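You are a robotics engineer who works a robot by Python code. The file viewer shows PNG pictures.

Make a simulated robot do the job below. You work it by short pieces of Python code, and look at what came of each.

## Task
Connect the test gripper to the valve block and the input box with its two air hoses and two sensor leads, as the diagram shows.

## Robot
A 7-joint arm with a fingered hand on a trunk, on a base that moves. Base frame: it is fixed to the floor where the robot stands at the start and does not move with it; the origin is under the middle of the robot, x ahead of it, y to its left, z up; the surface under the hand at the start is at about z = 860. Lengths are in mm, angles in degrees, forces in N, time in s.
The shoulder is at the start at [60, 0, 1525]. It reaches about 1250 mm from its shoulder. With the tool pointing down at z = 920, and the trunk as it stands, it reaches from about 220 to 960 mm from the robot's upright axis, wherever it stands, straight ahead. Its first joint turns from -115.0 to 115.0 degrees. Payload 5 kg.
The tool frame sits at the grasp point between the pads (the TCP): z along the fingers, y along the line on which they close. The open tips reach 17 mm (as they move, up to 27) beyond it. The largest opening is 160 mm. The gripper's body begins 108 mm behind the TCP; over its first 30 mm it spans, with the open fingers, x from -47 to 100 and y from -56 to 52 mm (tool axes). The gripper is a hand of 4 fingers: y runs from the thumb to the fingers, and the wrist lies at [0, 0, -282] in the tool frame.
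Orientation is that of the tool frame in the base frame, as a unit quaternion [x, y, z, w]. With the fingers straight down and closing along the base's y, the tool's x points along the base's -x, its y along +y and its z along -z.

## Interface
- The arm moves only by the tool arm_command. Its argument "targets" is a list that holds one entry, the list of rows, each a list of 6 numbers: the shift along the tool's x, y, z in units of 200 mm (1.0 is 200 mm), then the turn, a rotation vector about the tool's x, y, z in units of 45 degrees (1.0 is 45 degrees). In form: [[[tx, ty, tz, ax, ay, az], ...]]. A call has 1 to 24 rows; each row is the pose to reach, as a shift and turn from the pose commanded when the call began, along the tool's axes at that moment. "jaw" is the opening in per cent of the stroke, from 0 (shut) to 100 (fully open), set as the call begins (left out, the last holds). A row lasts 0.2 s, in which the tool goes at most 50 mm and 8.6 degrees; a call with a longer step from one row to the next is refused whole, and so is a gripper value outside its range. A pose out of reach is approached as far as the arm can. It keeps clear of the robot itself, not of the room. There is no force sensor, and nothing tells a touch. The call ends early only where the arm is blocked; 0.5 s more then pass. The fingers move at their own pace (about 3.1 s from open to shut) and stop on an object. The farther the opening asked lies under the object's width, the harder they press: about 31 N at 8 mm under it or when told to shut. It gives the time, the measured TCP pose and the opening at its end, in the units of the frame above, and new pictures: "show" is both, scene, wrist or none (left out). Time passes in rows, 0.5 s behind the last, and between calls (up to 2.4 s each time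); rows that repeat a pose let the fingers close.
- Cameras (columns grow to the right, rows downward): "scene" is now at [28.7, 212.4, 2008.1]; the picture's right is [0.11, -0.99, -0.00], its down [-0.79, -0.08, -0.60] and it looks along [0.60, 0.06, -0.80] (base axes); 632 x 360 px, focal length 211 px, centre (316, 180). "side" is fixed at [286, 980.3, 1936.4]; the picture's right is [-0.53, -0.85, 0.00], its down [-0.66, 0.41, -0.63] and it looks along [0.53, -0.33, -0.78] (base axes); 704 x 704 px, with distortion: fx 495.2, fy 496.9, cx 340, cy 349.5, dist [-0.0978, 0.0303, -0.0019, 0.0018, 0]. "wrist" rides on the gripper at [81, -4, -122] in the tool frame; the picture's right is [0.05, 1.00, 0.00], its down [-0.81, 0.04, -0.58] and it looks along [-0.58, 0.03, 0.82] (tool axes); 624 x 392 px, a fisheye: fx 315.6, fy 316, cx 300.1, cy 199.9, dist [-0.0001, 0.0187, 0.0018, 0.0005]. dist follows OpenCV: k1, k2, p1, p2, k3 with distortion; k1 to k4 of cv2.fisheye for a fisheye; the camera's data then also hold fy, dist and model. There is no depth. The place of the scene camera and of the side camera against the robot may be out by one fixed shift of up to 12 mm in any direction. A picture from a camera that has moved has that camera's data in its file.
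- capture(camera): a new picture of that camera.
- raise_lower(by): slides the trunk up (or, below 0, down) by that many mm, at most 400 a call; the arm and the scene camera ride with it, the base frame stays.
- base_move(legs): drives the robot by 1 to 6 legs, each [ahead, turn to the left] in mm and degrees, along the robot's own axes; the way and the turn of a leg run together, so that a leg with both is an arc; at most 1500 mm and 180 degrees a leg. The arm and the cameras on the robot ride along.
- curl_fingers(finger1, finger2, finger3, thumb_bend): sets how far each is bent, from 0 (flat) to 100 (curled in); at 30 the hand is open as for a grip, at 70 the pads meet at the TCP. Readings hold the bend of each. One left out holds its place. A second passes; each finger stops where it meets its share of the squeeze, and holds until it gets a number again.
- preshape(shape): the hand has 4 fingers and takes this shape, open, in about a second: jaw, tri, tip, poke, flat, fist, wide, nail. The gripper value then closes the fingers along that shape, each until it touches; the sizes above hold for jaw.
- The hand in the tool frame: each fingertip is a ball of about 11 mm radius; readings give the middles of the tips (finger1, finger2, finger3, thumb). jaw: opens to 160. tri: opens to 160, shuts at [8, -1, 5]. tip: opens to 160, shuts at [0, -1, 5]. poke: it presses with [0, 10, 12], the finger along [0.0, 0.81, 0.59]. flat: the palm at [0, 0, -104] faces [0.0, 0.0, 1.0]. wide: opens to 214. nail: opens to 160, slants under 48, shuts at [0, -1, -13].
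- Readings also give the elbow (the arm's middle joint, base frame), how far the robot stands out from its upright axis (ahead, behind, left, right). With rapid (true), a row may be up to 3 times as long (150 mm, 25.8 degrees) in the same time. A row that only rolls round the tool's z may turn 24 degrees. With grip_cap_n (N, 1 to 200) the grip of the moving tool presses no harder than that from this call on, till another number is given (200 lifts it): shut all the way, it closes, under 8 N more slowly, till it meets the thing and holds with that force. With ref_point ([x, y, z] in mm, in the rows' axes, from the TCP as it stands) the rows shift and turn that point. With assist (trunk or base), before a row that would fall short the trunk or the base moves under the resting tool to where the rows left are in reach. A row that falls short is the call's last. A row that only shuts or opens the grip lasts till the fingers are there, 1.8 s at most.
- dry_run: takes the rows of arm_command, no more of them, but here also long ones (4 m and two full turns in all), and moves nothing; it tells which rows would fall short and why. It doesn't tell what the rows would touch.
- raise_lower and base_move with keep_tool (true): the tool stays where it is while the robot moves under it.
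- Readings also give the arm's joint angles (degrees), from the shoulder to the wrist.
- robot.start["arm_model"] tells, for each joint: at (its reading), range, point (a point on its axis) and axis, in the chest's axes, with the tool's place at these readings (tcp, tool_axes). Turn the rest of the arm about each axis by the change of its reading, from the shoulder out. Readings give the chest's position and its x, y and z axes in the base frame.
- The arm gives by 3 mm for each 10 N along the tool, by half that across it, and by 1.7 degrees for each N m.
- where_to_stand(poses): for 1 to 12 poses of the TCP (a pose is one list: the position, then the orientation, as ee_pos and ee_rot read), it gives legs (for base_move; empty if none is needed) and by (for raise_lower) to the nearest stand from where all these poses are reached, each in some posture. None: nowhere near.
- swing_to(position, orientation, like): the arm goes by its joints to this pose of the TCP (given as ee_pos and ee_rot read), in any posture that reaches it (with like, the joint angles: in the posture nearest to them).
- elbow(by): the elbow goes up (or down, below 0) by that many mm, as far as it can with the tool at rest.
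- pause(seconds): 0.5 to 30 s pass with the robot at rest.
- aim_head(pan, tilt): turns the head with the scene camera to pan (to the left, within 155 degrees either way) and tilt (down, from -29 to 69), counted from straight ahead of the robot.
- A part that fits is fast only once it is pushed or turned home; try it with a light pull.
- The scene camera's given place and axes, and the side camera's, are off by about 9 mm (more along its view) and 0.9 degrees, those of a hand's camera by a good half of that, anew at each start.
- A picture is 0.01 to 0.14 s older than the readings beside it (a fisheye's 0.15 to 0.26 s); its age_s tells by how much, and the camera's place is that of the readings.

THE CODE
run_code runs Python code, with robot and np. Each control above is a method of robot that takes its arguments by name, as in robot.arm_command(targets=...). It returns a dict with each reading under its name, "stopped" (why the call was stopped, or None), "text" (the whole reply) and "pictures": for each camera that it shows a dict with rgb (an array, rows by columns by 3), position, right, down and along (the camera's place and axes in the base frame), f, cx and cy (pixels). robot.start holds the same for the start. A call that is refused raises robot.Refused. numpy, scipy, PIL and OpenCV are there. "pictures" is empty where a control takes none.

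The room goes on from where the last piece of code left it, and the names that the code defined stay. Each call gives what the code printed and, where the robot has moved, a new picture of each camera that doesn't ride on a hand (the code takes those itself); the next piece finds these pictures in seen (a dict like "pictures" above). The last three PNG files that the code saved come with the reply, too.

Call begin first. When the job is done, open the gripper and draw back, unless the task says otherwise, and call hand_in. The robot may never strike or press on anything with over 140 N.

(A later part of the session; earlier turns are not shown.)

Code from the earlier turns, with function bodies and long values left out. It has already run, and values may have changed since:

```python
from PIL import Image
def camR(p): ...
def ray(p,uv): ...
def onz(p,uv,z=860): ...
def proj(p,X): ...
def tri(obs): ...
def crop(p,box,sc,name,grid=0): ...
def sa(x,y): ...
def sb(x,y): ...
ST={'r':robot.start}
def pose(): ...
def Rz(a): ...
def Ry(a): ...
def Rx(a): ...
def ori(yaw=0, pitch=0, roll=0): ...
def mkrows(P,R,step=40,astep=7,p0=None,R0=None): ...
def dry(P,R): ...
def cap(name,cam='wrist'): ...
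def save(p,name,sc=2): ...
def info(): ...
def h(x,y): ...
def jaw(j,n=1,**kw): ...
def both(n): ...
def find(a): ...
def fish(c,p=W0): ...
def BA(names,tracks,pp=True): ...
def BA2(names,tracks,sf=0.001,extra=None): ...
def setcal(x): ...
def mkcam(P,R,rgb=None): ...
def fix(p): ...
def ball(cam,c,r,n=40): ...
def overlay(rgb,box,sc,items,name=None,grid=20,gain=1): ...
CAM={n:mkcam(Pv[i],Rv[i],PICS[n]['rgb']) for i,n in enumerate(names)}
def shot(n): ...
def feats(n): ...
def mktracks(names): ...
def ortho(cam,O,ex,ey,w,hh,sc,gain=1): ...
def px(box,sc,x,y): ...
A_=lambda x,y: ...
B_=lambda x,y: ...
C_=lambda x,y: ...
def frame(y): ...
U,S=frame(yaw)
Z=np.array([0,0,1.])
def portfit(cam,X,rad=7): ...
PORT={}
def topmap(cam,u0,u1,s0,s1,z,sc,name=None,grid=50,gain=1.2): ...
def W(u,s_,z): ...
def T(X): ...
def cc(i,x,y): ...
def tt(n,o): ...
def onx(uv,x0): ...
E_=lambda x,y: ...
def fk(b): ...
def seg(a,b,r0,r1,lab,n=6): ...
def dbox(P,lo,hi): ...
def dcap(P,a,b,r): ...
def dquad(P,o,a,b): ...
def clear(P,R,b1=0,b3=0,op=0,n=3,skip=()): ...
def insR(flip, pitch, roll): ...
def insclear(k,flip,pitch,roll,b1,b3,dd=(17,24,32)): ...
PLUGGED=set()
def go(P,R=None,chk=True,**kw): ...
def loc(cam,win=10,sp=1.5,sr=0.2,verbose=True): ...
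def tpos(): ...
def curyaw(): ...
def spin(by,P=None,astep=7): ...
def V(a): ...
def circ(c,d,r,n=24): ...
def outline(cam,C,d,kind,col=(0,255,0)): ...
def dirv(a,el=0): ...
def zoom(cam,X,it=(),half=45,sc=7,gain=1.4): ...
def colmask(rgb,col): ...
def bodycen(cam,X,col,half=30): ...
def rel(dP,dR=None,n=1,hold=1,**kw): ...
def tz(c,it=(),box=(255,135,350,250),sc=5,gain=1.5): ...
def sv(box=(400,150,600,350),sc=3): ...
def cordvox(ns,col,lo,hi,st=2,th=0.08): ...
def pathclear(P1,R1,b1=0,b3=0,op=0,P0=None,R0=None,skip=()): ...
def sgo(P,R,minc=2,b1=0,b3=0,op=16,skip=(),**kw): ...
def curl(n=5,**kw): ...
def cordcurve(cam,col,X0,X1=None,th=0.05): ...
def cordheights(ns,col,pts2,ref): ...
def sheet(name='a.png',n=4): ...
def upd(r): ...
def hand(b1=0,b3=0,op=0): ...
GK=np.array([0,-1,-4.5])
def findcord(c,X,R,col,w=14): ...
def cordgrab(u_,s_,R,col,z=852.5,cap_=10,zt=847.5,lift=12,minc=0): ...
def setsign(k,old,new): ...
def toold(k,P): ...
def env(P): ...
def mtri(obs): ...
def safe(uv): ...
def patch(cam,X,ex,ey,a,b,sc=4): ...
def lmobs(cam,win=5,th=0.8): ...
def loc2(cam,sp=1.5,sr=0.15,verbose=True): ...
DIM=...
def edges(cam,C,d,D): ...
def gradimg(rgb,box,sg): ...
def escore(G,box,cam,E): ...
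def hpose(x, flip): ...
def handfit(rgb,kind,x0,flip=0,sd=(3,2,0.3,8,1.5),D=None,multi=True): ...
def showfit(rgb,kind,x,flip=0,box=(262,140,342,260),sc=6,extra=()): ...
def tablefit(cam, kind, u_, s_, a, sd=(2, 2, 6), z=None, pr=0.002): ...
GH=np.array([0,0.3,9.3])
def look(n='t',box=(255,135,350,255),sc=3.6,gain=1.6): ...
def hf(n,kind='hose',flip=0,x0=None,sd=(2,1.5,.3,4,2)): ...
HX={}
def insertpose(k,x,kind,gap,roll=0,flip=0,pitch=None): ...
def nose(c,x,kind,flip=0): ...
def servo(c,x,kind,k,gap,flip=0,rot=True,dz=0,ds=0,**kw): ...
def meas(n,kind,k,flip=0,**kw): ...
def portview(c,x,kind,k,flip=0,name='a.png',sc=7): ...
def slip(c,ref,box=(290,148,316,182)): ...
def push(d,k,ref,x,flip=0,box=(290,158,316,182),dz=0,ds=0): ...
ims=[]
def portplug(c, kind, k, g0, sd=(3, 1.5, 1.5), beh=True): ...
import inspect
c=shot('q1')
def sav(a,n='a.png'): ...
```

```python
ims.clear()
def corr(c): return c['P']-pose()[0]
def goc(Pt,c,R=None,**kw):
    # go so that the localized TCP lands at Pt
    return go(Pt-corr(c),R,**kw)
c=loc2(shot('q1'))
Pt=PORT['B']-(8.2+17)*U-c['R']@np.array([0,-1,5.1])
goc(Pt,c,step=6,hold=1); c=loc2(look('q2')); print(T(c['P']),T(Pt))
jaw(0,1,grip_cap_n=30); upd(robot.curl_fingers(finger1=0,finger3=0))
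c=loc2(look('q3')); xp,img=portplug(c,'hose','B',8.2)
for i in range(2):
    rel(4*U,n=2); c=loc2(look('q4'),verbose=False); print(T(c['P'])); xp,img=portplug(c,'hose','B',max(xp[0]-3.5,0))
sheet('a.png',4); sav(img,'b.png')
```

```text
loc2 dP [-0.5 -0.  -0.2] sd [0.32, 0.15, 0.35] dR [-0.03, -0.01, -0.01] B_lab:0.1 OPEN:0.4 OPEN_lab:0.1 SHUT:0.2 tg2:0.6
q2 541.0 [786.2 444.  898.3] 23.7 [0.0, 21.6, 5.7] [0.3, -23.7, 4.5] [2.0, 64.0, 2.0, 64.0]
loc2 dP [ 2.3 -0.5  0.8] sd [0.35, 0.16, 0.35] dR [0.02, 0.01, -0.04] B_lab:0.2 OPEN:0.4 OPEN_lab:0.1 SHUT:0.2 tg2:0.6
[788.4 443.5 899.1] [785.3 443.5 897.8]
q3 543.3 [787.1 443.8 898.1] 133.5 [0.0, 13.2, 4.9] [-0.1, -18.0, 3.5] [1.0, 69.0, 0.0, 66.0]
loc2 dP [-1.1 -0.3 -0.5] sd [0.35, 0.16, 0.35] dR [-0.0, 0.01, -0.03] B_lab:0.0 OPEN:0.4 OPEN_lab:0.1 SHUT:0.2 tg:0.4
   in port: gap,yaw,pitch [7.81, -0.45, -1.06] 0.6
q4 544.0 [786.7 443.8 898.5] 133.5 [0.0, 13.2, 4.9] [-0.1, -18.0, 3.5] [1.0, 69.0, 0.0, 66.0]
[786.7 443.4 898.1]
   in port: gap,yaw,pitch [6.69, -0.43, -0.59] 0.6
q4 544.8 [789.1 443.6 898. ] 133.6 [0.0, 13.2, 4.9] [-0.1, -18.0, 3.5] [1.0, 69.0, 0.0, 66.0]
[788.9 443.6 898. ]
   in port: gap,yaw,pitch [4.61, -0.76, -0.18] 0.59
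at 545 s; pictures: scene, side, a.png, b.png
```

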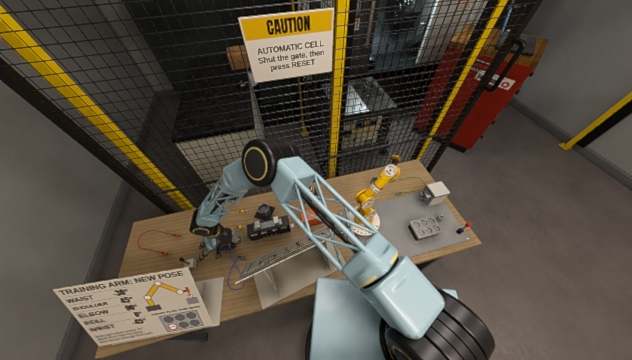

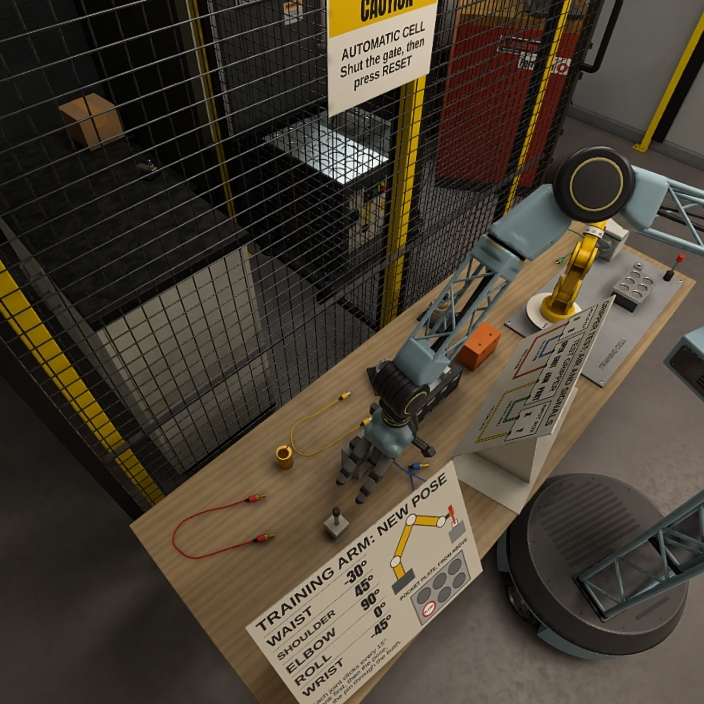

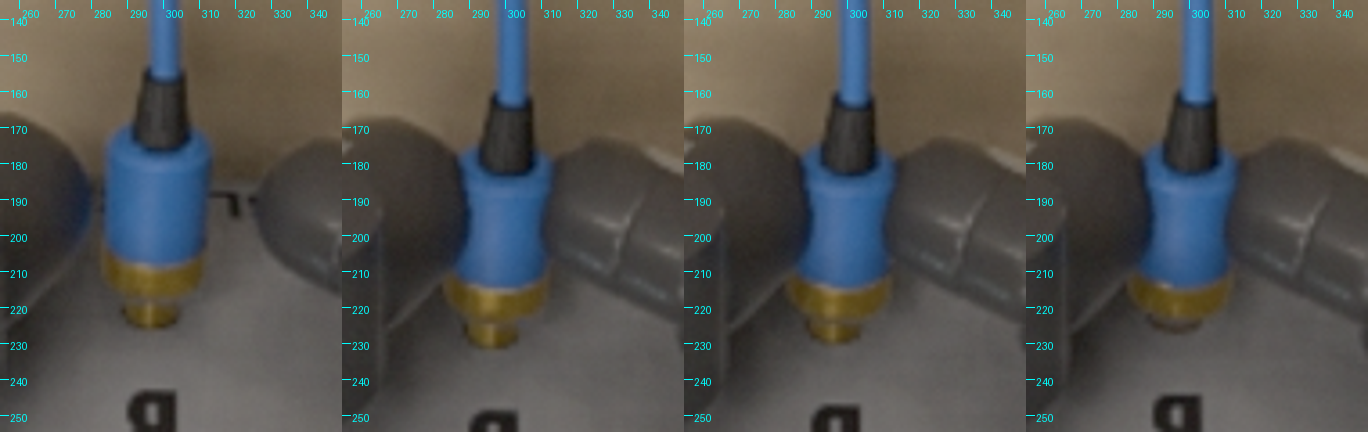

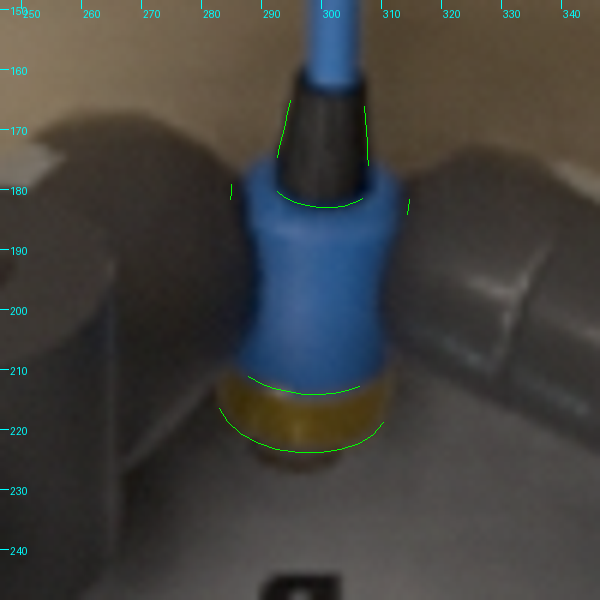

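```python
ims.clear()
for i in range(3):
    rel(2.5*U,n=2); c=loc2(look('q4'),verbose=False); print(T(c['P'])); xp,img=portplug(c,'hose','B',max(xp[0]-2,0))
sheet('a.png',3); sav(img,'b.png')
```

```text
q4 545.8 [792.2 444.4 898. ] 133.5 [0.0, 13.2, 4.9] [-0.1, -18.0, 3.5] [1.0, 69.0, 0.0, 66.0]
[792.1 443.6 897.9]
   in port: gap,yaw,pitch [1.62, -0.63, -0.6] 0.6
q4 546.7 [793.4 443.6 897.7] 133.6 [0.0, 13.2, 4.9] [-0.1, -18.0, 3.5] [1.0, 69.0, 0.0, 66.0]
[793.2 443.5 897.8]
   in port: gap,yaw,pitch [0.72, -0.61, -0.55] 0.61
q4 547.4 [793.6 443.7 897.8] 133.6 [0.0, 13.2, 4.9] [-0.1, -18.0, 3.5] [1.0, 69.0, 0.0, 66.0]
[793.5 443.6 897.8]
   in port: gap,yaw,pitch [0.6, -0.75, -0.33] 0.61
at 547 s; pictures: scene, side, a.png, b.png
```

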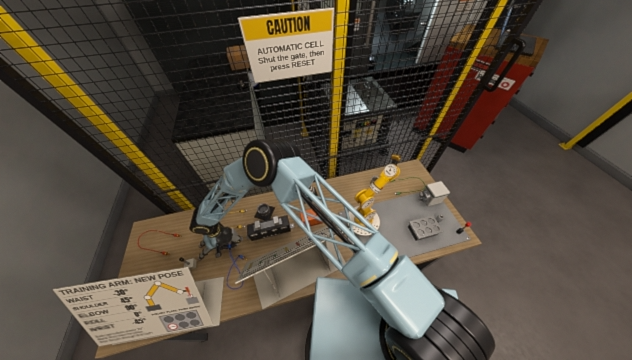

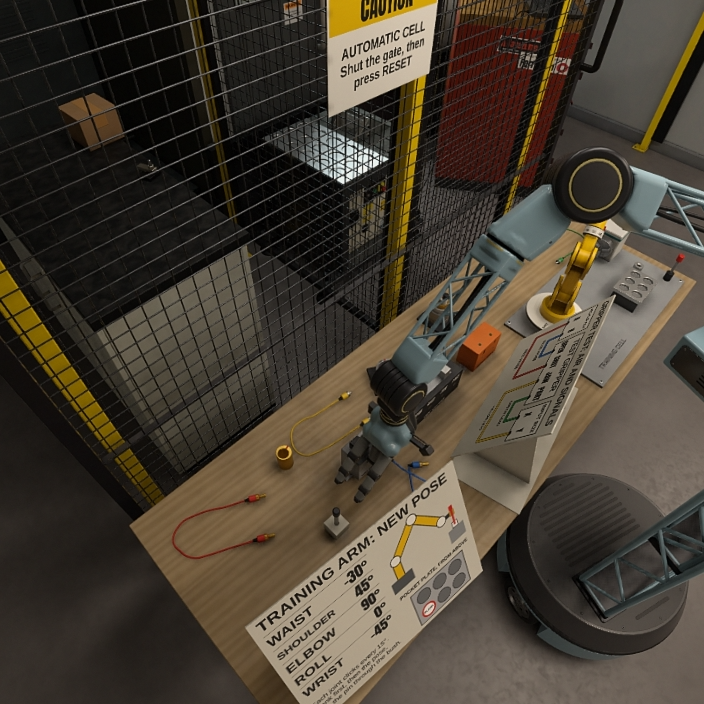

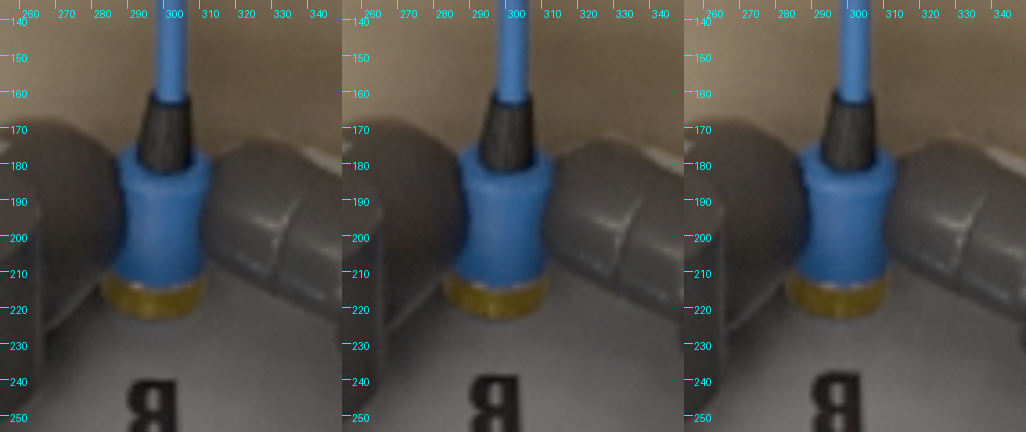

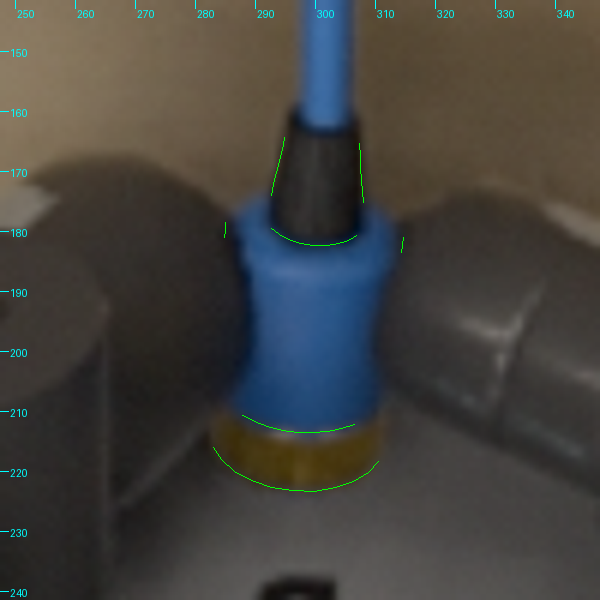

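```python
ims.clear()
for d in (-5,-3,-2,-2):
    rel(d*U,n=2); c=loc2(look('q4'),verbose=False); print(d,T(c['P'])); xp,img=portplug(c,'hose','B',max(xp[0],0))
sheet('a.png',4)
```

```text
q4 548.1 [793.3 443.7 897.9] 133.6 [0.0, 13.2, 4.9] [-0.1, -18.0, 3.5] [1.0, 69.0, 0.0, 66.0]
-5 [793.3 443.5 897.9]
   in port: gap,yaw,pitch [0.44, -0.44, -0.39] 0.6
q4 548.8 [793.2 443.6 897.6] 133.5 [0.0, 13.2, 4.9] [-0.1, -18.0, 3.5] [1.0, 69.0, 0.0, 66.0]
-3 [793.  443.4 897.9]
   in port: gap,yaw,pitch [0.58, -0.31, -0.6] 0.61
q4 549.5 [793.  443.5 897.9] 133.6 [0.0, 13.2, 4.9] [-0.1, -18.0, 3.5] [1.0, 69.0, 0.0, 66.0]
-2 [792.9 443.4 897.9]
   in port: gap,yaw,pitch [0.67, -0.44, -1.01] 0.6
q4 550.3 [792.5 444.6 897.6] 133.5 [0.0, 13.2, 4.9] [-0.1, -18.0, 3.5] [1.0, 69.0, 0.0, 66.0]
-2 [792.5 443.4 898.4]
   in port: gap,yaw,pitch [0.67, -0.44, -1.12] 0.61
at 550 s; pictures: scene, side, a.png
```

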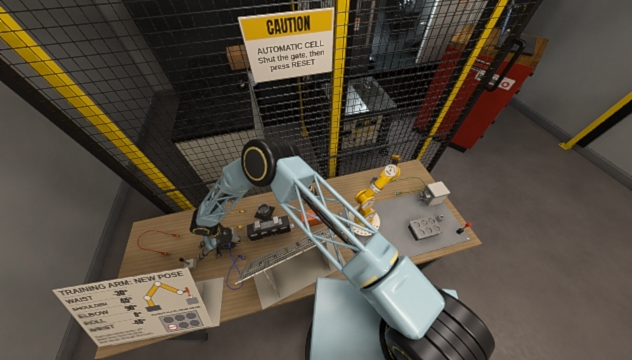

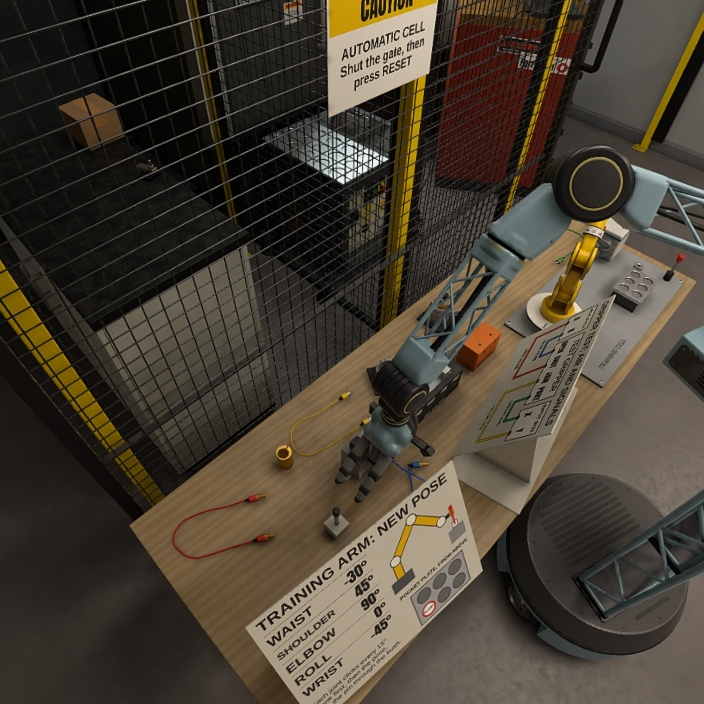

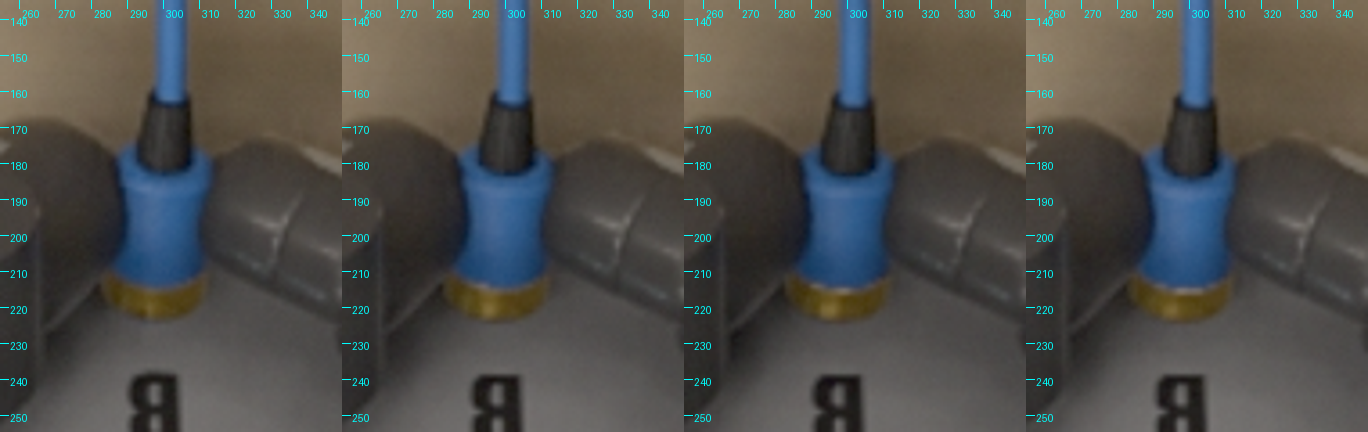

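```python
ims.clear()
rel(10*U,n=4); rel(-6*U,n=2); jaw(15,1); c=loc2(look('q4')); xp,img=portplug(c,'hose','B',0.5)
PLUGGED.add('B')
rel(35*Z,n=3); c=loc2(look('q5')); xp,img=portplug(c,'hose','B',0.5)
print(clear(W(835,440,985),V(0),0,0,24))
sgo(W(835,440,985),V(0),op=24,hold=2); c=loc2(shot('q6')); save(c,'b.png',2); sav(zoom(c,PORT['B']-10*U,half=35,sc=10),'a.png')
```

```text
q4 553.6 [793.9 443.8 898. ] 24.8 [-0.2, 23.0, 6.5] [-0.5, -25.1, 4.1] [1.0, 64.0, 1.0, 63.0]
loc2 dP [-0.7  0.1 -0.7] sd [0.34, 0.15, 0.35] dR [0.02, 0.0, -0.05] B_lab:0.1 OPEN:0.5 OPEN_lab:0.2 SHUT:0.3 tg2:0.6
   in port: gap,yaw,pitch [0.7, -0.48, -0.72] 0.63
q5 554.8 [792.1 443.8 933.1] 24.6 [0.4, 21.9, 5.2] [-1.0, -24.5, 4.2] [1.0, 64.0, 1.0, 64.0]
loc2 dP [0.1 0.1 0.1] sd [0.26, 0.2, 0.3] dR [-0.03, 0.0, 0.06] B_lab:0.4 OPEN:0.2 OPEN_lab:0.2 SHUT:0.2 SHUT_lab:0.1 JAW:0.4 vb:0.4 tg2:0.4 t2:2.2 sol2:1.5
   in port: gap,yaw,pitch [0.77, -0.92, -0.64] 0.63
[(15.1, 'sol', 'f2'), (35.5, 'valve', 'f2'), (66.9, 'grip', 'th')]
Traceback (most recent call last):
  File "code86", line 6, in <module>
    sgo(W(835,440,985),V(0),op=24,hold=2); c=loc2(shot('q6')); save(c,'b.png',2); sav(zoom(c,PORT['B']-10*U,half=35,sc=10),'a.png')
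    ~~~^^^^^^^^^^^^^^^^^^^^^^^^^^^^^^^^^^
  File "code32", line 8, in sgo
    if c[0]<minc: raise RuntimeError('clearance %s'%(c,))
                  ^^^^^^^^^^^^^^^^^^^^^^^^^^^^^^^^^^^^^^^
RuntimeError: clearance (-3.1, 'sol', 'f2', np.float64(0.5))
at 555 s; pictures: scene, side
```

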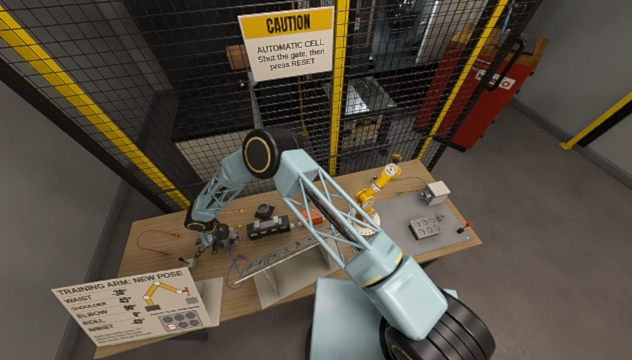

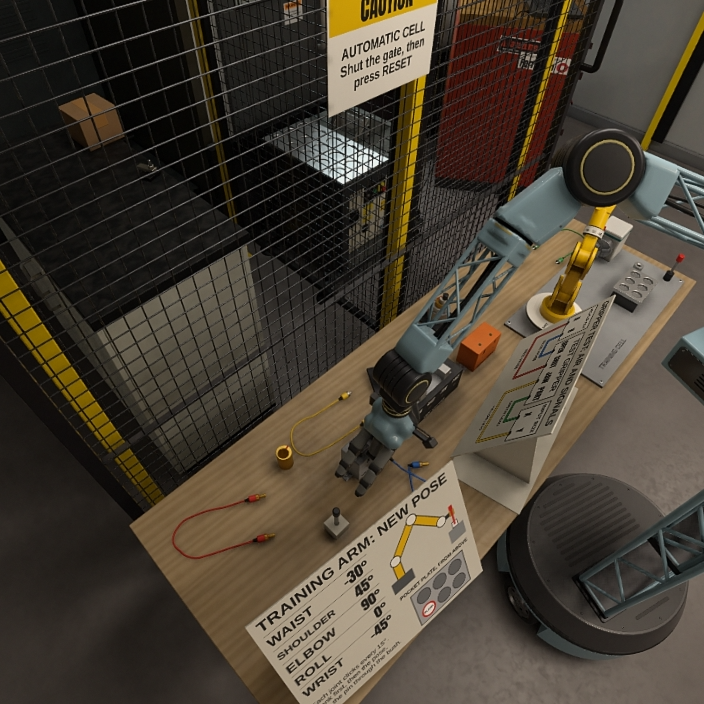

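```python
sgo(W(793,443,990),V(0),op=24); sgo(W(880,443,990),V(0),op=24,hold=2); c=loc2(shot('q6')); print(T(c['position'])); save(c,'b.png',2); sav(zoom(c,PORT['B']-10*U,half=35,sc=10),'a.png')
```

```text
loc2 dP [ 0.9 -0.4 -1.6] sd [0.28, 0.35, 0.7] dR [0.08, 0.05, -0.09] t2:0.3 sol2:0.2
[ 792.8  435.9 1120.5]
at 557 s; pictures: scene, side, b.png, a.png
```

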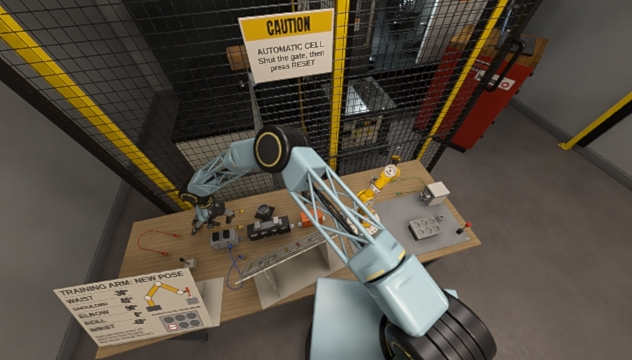

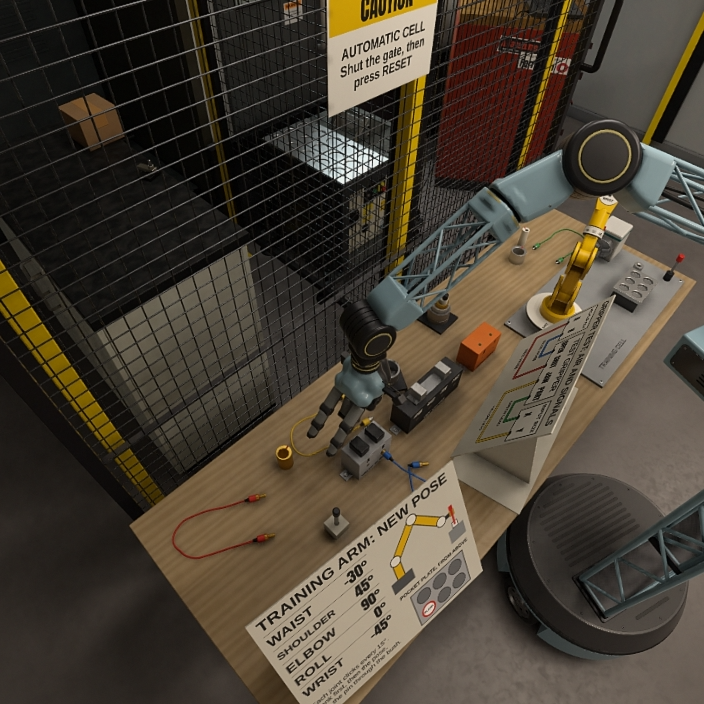

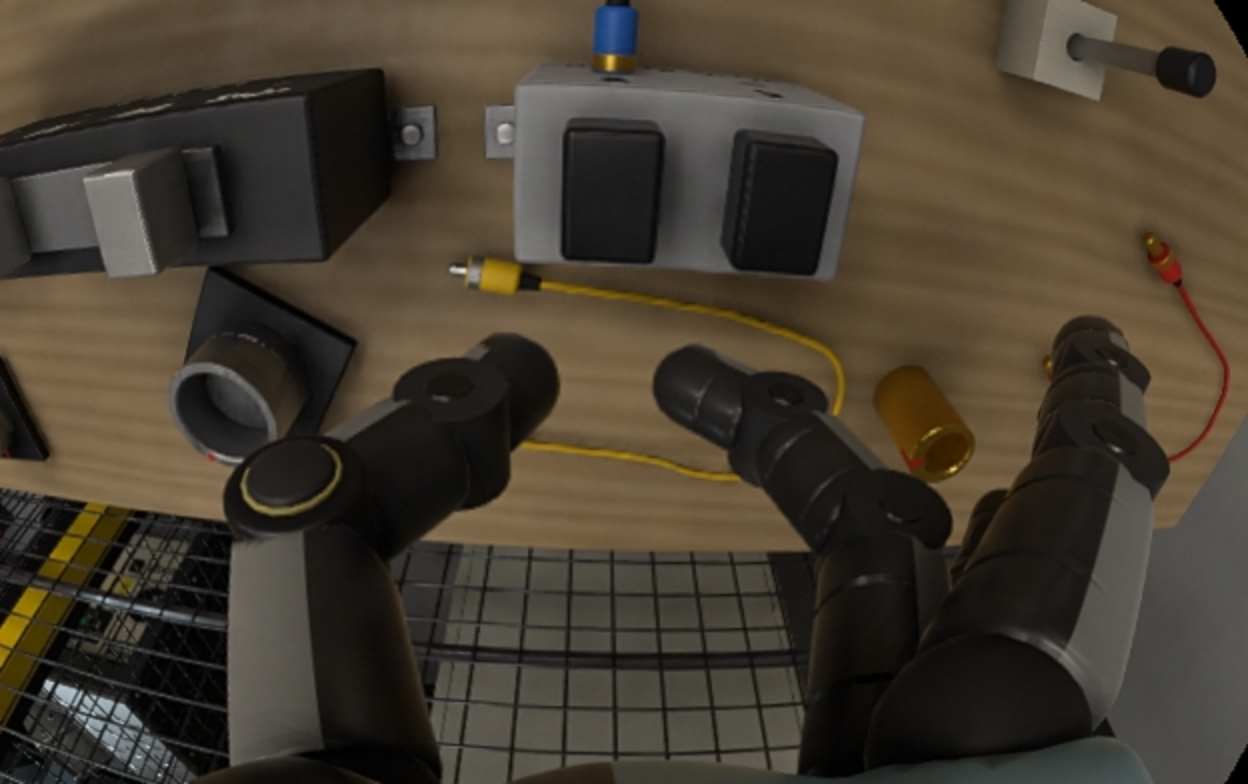

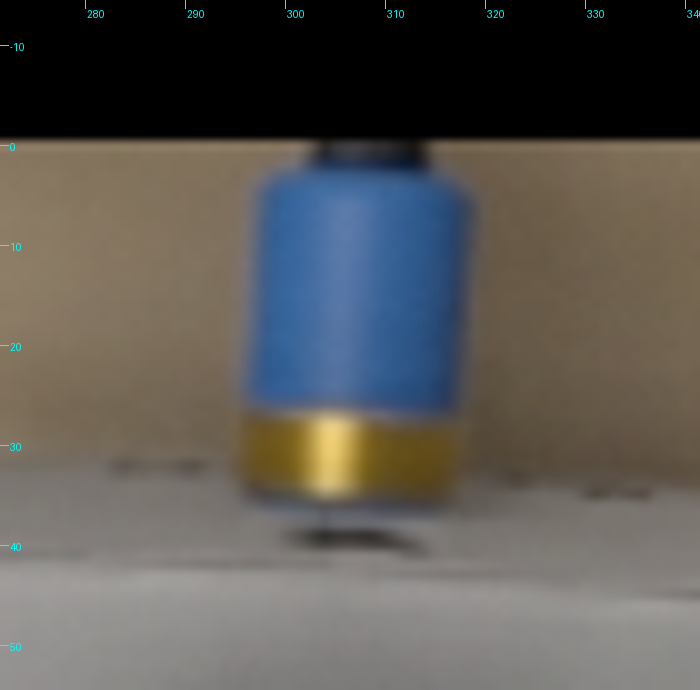

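```python
print(clear(W(770,440,960),V(0),0,0,24))
sgo(W(775,440,990),V(0),op=24); sgo(W(770,440,960),V(0),op=24,hold=2); c=loc2(shot('f0')); save(c,'b.png',2); topmap(c,600,830,300,560,858,4,'a.png',grid=20)
```

```text
[(35.2, 'valve', 'f2'), (39.8, 'sol', 'f2'), (48.4, 'plugB', 'f2')]
loc2 dP [-0.4 -1.2  0.9] sd [0.37, 0.25, 0.41] dR [-0.0, -0.01, 0.04] B_lab:0.2 OPEN:0.2 OPEN_lab:0.2 SHUT:0.1 SHUT_lab:0.1 JAW:0.2 JAW_lab:0.0 PART:0.7 tg2:0.3 sol2:1.2
at 559 s; pictures: scene, side, b.png, a.png
```

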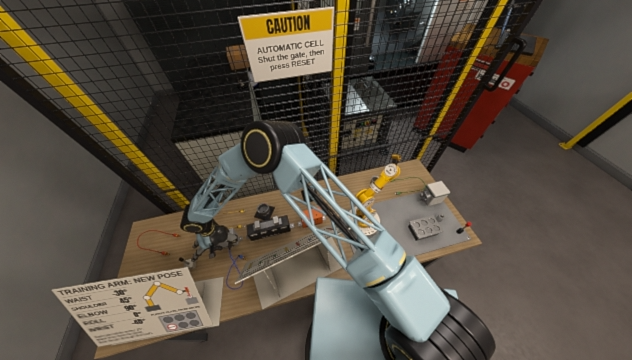

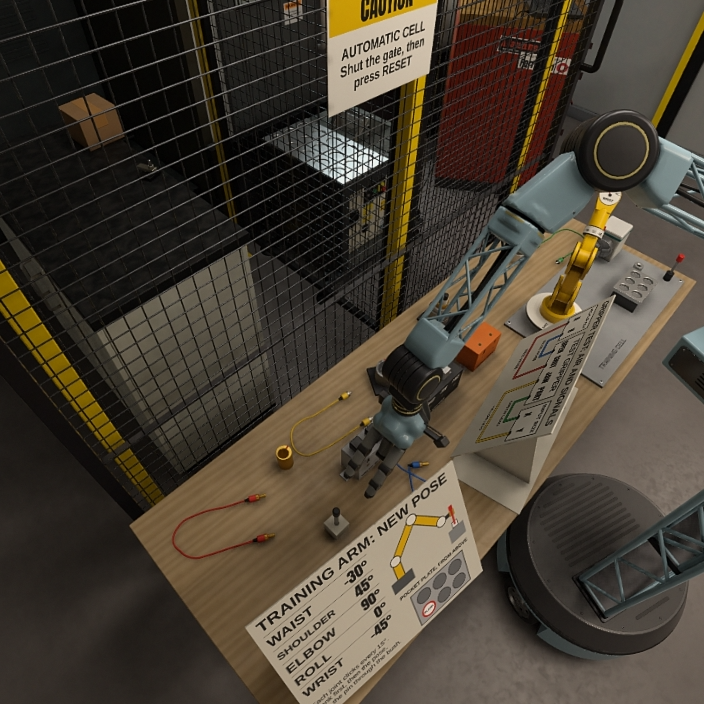

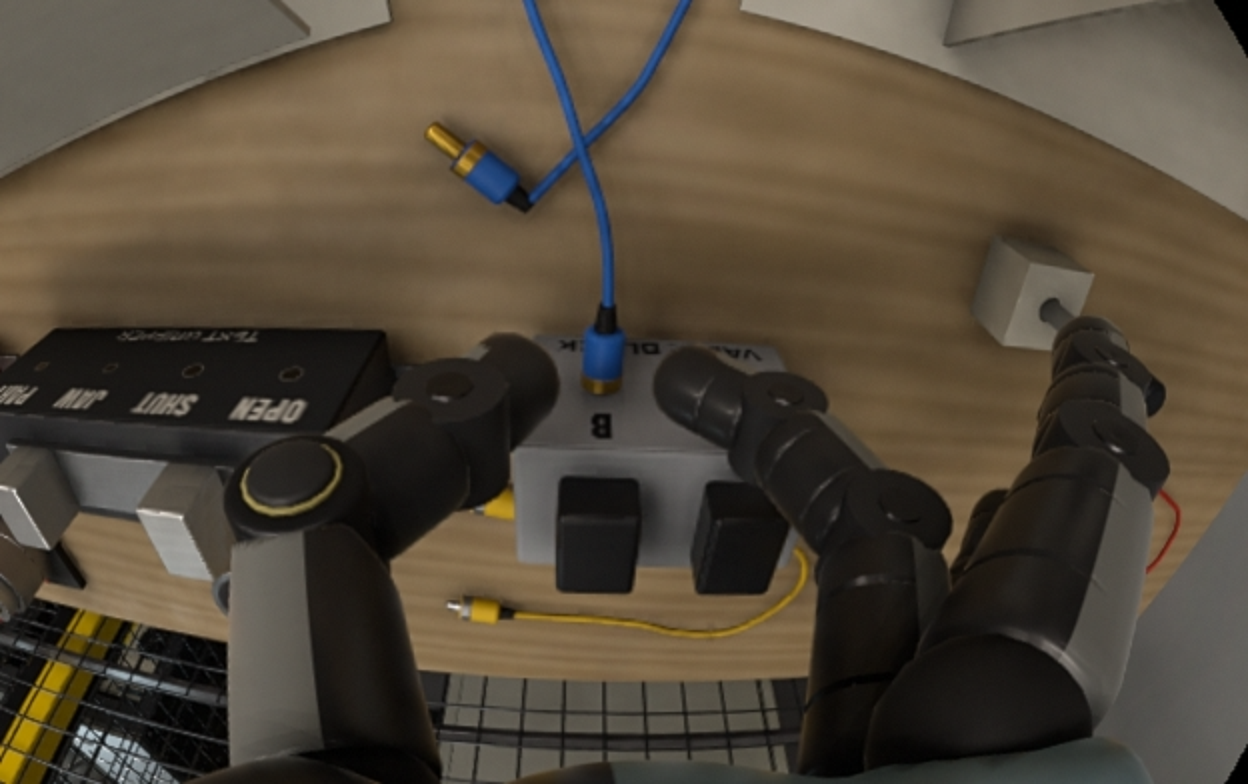

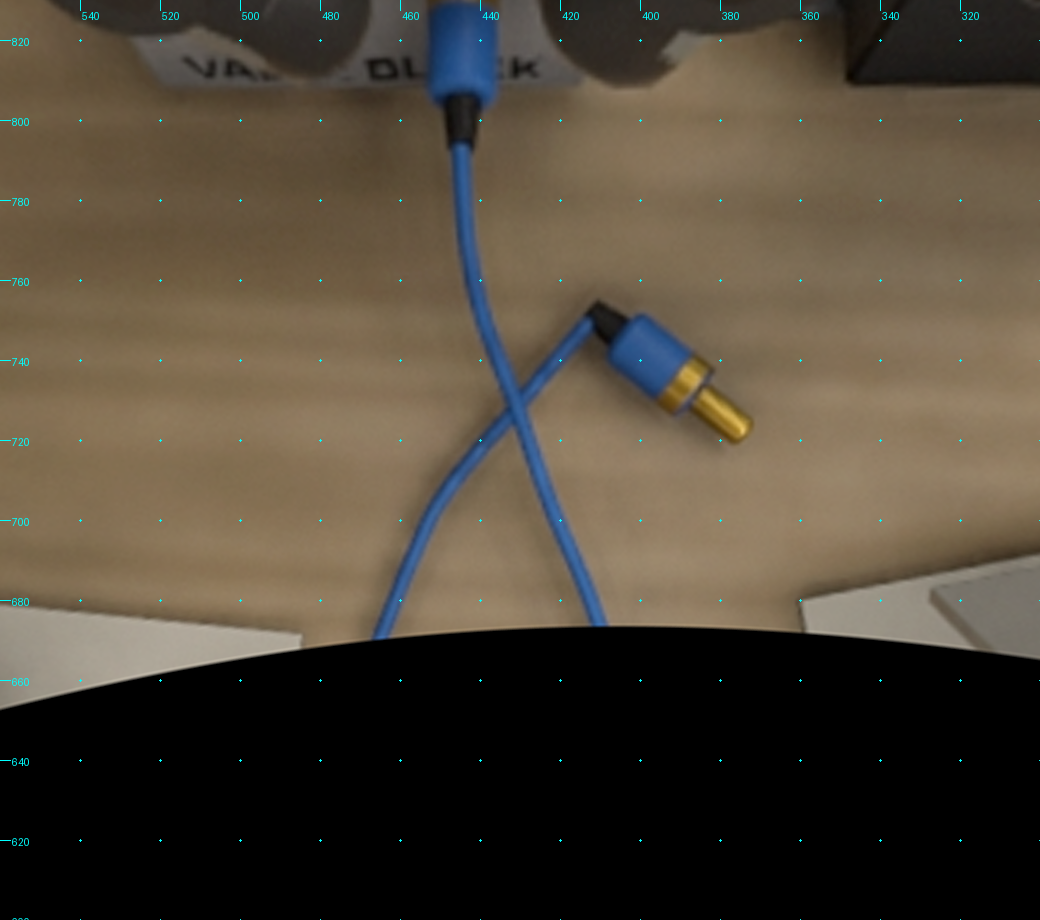

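```python
x,img=tablefit(c,'hose',741,398,-128); sav(img)
xF=x.copy()
R=V(x[2]); P=W(x[0],x[1],868.5)
print('jaw',clear(P,R,64,64,24,n=5)); print('tip',clear(P,R,0,0,24,n=5))
for a in (-128,-100,-70,-40,0): print(a,clear(W(755,410,1000),V(a),64,64,24,n=3),clear(W(x[0],x[1],885),V(a),69,69,14,n=3))
print(clear(W(775,420,1000),V(0),30,30,160))
```

```text
tablefit [ 740.7  397.7 -128.7] 0.64
jaw [(1.2, 'table', 'f1'), (14.1, 'valve', 'f1'), (17.8, 'grip', 'f2'), (27.3, 'plugB', 'f1'), (30.1, 'sol', 'f1')]
tip [(-20.2, 'grip', 'f3'), (16.8, 'rail', 'f3'), (17.9, 'jaws', 'f3'), (19.0, 'table', 'f2'), (26.5, 'valve', 'f1')]
-128 [(40.9, 'sol', 'f1'), (55.9, 'valve', 'f1'), (72.4, 'grip', 'f2')] [(13.4, 'valve', 'f1'), (15.0, 'plugB', 'f1'), (19.5, 'grip', 'f2')]
-100 [(46.1, 'sol', 'f1'), (56.7, 'valve', 'f2'), (70.1, 'grip', 'f3')] [(2.1, 'valve', 'f1'), (3.9, 'plugB', 'f1'), (12.4, 'sol', 'f1')]
-70 [(44.4, 'sol', 'f2'), (56.8, 'valve', 'f2'), (66.7, 'sign', 'th')] [(-4.7, 'plugB', 'f1'), (3.8, 'sign', 'th'), (6.5, 'valve', 'f2')]
-40 [(43.7, 'sol', 'f3'), (46.4, 'sign2', 'cam'), (55.7, 'valve', 'f3')] [(-0.2, 'plugB', 'f2'), (2.3, 'valve', 'f3'), (4.5, 'sign', 'th')]
0 [(43.6, 'sol', 'f3'), (57.7, 'valve', 'f3'), (72.9, 'sign2', 'cam')] [(-1.8, 'plugB', 'f2'), (22.5, 'table', 'f1'), (23.0, 'sign', 'cam')]
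[(34.2, 'sol', 'f3'), (47.7, 'jaws', 'th'), (53.7, 'valve', 'f3')]
at 559 s; pictures: a.png
```

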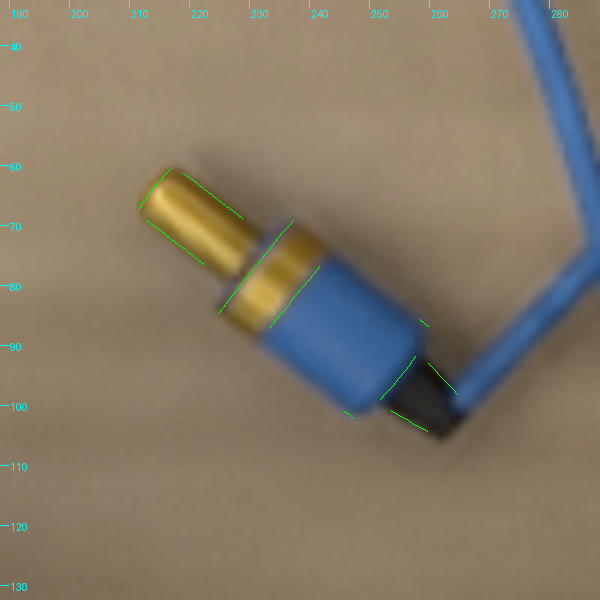

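```python
ims.clear()
sgo(W(775,420,1005),V(0),op=24); upd(robot.preshape(shape='jaw')); jaw(15,1); info(); print(ST['r']['fingertips'],ST['r']['bend'])
go(W(755,410,1000),V(-64)); go(W(745,400,990),V(-128.7))
R=V(xF[2]); Pk=W(xF[0],xF[1],868.5)-R@np.array([0,-1,0])-1*dirv(xF[2])
sgo(Pk+35*Z,R,b1=64,b3=64,op=24,hold=2); c=shot('f1'); x,img=tablefit(c,'hose',*xF); sav(img); save(c,'b.png',2); info()
```

```text
pos [665.4, 579.1, 1004.3] rot [-0.111, 0.994, 0.002, 0.0] w 24.0 J [-40.7, 63.8, 37.4, 91.7, -52.6, 43.2, -7.3] elbow [660.7, 239.1, 1605.5] base [226.6, -25.0, -7.0] chest [231.3, -28.7, 1413.3]
[[30.5, 22.5, 6.7], [0.5, 21.6, 5.3], [-29.6, 21.9, 6.5], [0.0, -24.8, 4.1]] [65.0, 65.0, 64.0, 64.0]
tablefit [ 740.9  396.5 -128.8] 0.61
pos [638.8, 550.2, 903.8] rot [0.848, 0.53, 0.003, 0.0] w 23.9 J [-61.1, 64.1, 7.6, 93.8, -18.0, 23.0, 99.6] elbow [564.1, 341.8, 1594.1] base [226.6, -25.0, -7.0] chest [230.4, -28.9, 1413.2]
at 570 s; pictures: scene, side, a.png, b.png
```

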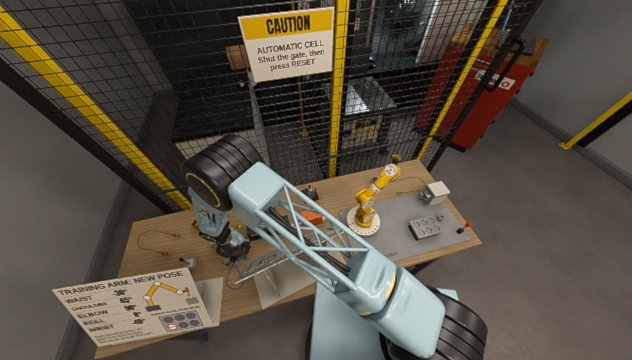

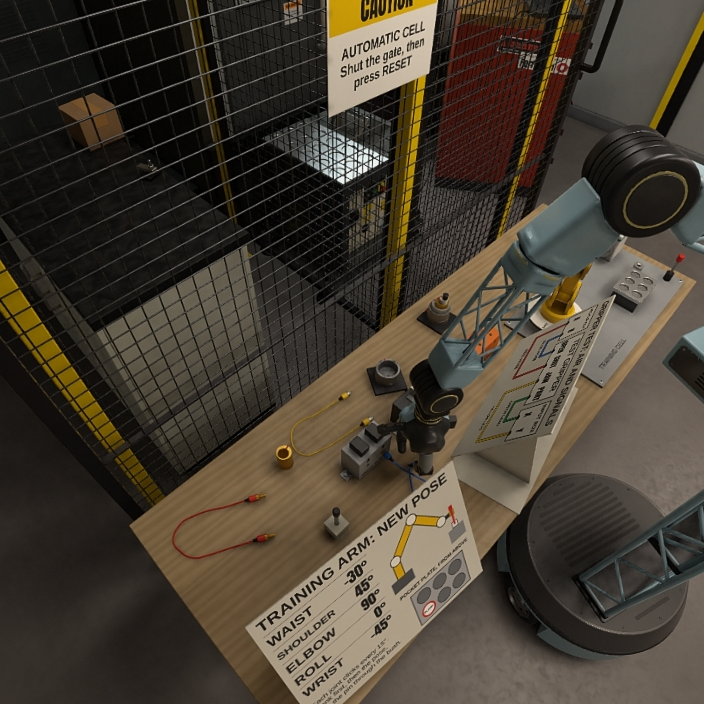

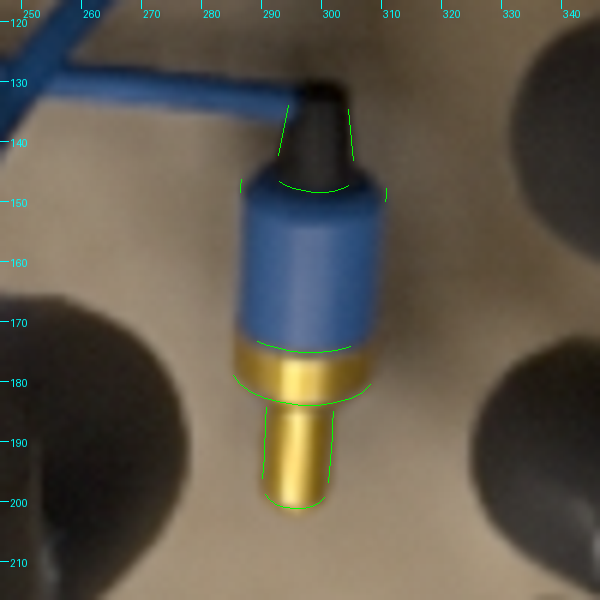

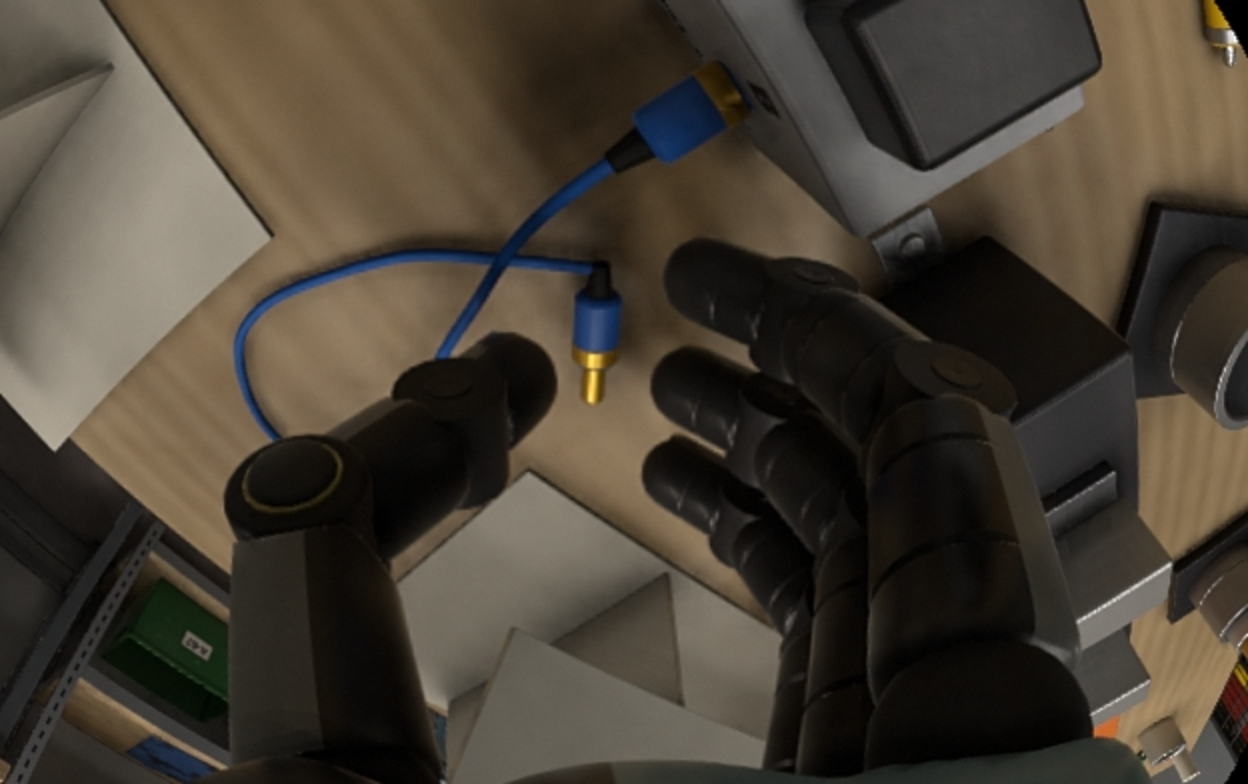

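```python
ims.clear()
xF=x.copy(); R=V(xF[2]); Pk=W(xF[0],xF[1],868.7)-R@np.array([0,-1,0])-1*dirv(xF[2])
go(Pk,R,step=10,hold=2); look('a')
jaw(3,1,grip_cap_n=20); look('b'); rel(12*Z,n=3); HX['x']=np.array([15.5,0,9.75,0,0]); c,xh=hf('c'); sheet('a.png',3)
```

```text
a 571.6 [741.9 397.7 869.6] 23.9 [0.5, 21.6, 5.3] [0.0, -24.8, 4.1] [64.0, 64.0, 64.0, 64.0]
b 572.9 [742.2 397.3 869.7] 8.1 [0.3, 15.4, 6.7] [-0.3, -15.2, 3.7] [69.0, 67.0, 69.0, 68.0]
c 573.8 [741.8 396.4 881.4] 7.9 [0.3, 15.4, 6.7] [0.2, -14.9, 4.2] [69.0, 67.0, 69.0, 68.0]
   hand [16.13, 1.88, 9.74, -0.97, -1.14] 0.55
at 574 s; pictures: scene, side, a.png
```

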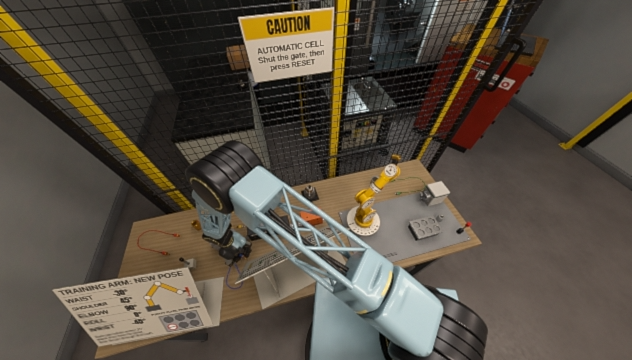

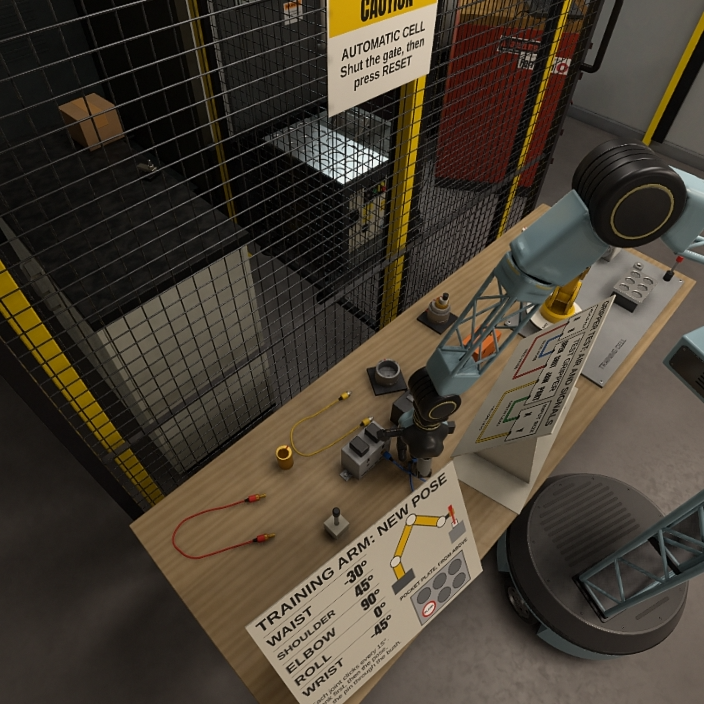

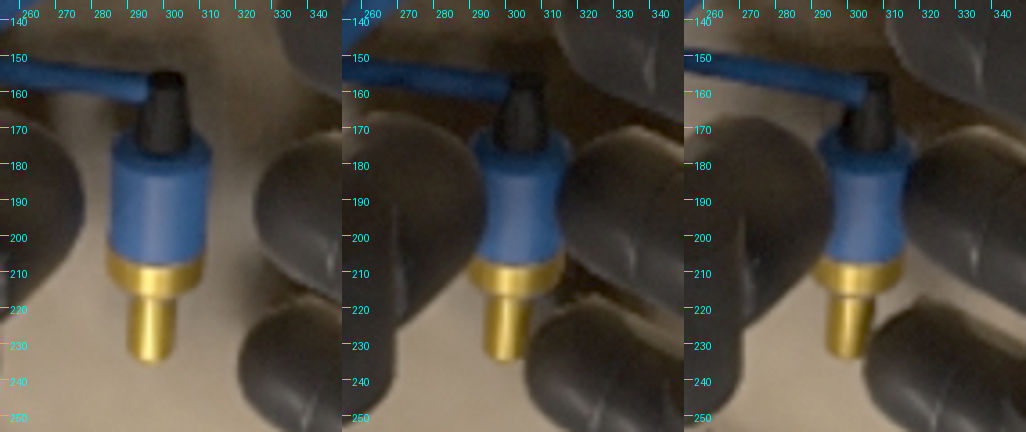

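```python
for a in range(-128,1,16):
    b=max((clear(W(u_,s_,z),V(a),69,69,14,1)[0]+((u_,s_,z),) for u_ in (735,745,755) for s_ in (385,400) for z in (915,)))
    print(a,b)
for roll in (15,20,25,30):
    print(roll,[insclear('OPEN',0,0,roll,b1,0) for b1 in (0,69)])
```

```text
-128 (28.3, 'valve', 'f1', (735, 385, 915))
-112 (22.0, 'valve', 'f1', (735, 385, 915))
-96 (17.2, 'sign', 'th', (735, 385, 915))
-80 (15.6, 'plugB', 'f1', (735, 400, 915))
-64 (14.1, 'valve', 'f2', (745, 400, 915))
-48 (16.0, 'sign', 'th', (745, 385, 915))
-32 (16.0, 'plugB', 'f2', (735, 400, 915))
-16 (22.3, 'sign', 'th', (735, 385, 915))
0 (24.5, 'plugB', 'f2', (745, 385, 915))
15 [(-13.3, 'sol', 'f3'), (-13.3, 'sol', 'f3')]
20 [(-3.3, 'sol', 'f3'), (-3.3, 'sol', 'f3')]
25 [(7.1, 'sol', 'f3'), (7.1, 'sol', 'f3')]
30 [(4.8, 'jaws', 'palm'), (4.8, 'jaws', 'palm')]
at 574 s; pictures: none, as the robot has not moved
```

```python
ims.clear()
kw=dict(b1=69,b3=69,op=10,minc=6)
sgo(W(738,390,915),V(-128),**kw); sgo(W(738,395,915),V(-64),**kw); sgo(W(742,388,915),V(0),**kw)
c,xh=hf('c')
print(clear(W(755,385,915),insR(0,0,26),69,69,10),[clear(W(755,385,915),insR(0,0,26),69,b,10,1) for b in (50,30,0)])
sgo(W(755,385,915),insR(0,0,26),**kw); c,xh=hf('c')
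upd(robot.curl_fingers(finger3=0)); c,xh=hf('c'); sheet('a.png',3); save(c,'b.png',2)
```

```text
c 579.6 [741.2 387.2 915.5] 7.8 [0.3, 15.4, 6.7] [0.2, -14.9, 4.2] [69.0, 67.0, 69.0, 68.0]
   hand [15.94, 1.92, 9.71, -1.44, -1.17] 0.63
[(12.2, 'sign', 'cam'), (16.5, 'valve', 'f3'), (28.5, 'sol', 'f3')] [[(12.2, 'sign', 'cam')], [(12.2, 'sign', 'cam')], [(12.2, 'sign', 'cam')]]
c 580.8 [755.7 384.9 914.5] 7.5 [0.3, 15.4, 6.7] [0.2, -14.9, 4.2] [69.0, 67.0, 69.0, 68.0]
   hand [15.92, 1.93, 9.7, -1.47, -0.8] 0.61
c 582.0 [755.9 385.  914.3] 26.2 [0.3, 15.4, 6.7] [0.2, -14.9, 4.2] [69.0, 67.0, 52.0, 68.0]
   hand [15.92, 2.02, 9.72, -0.4, -0.84] 0.61
at 582 s; pictures: scene, side, a.png, b.png
```

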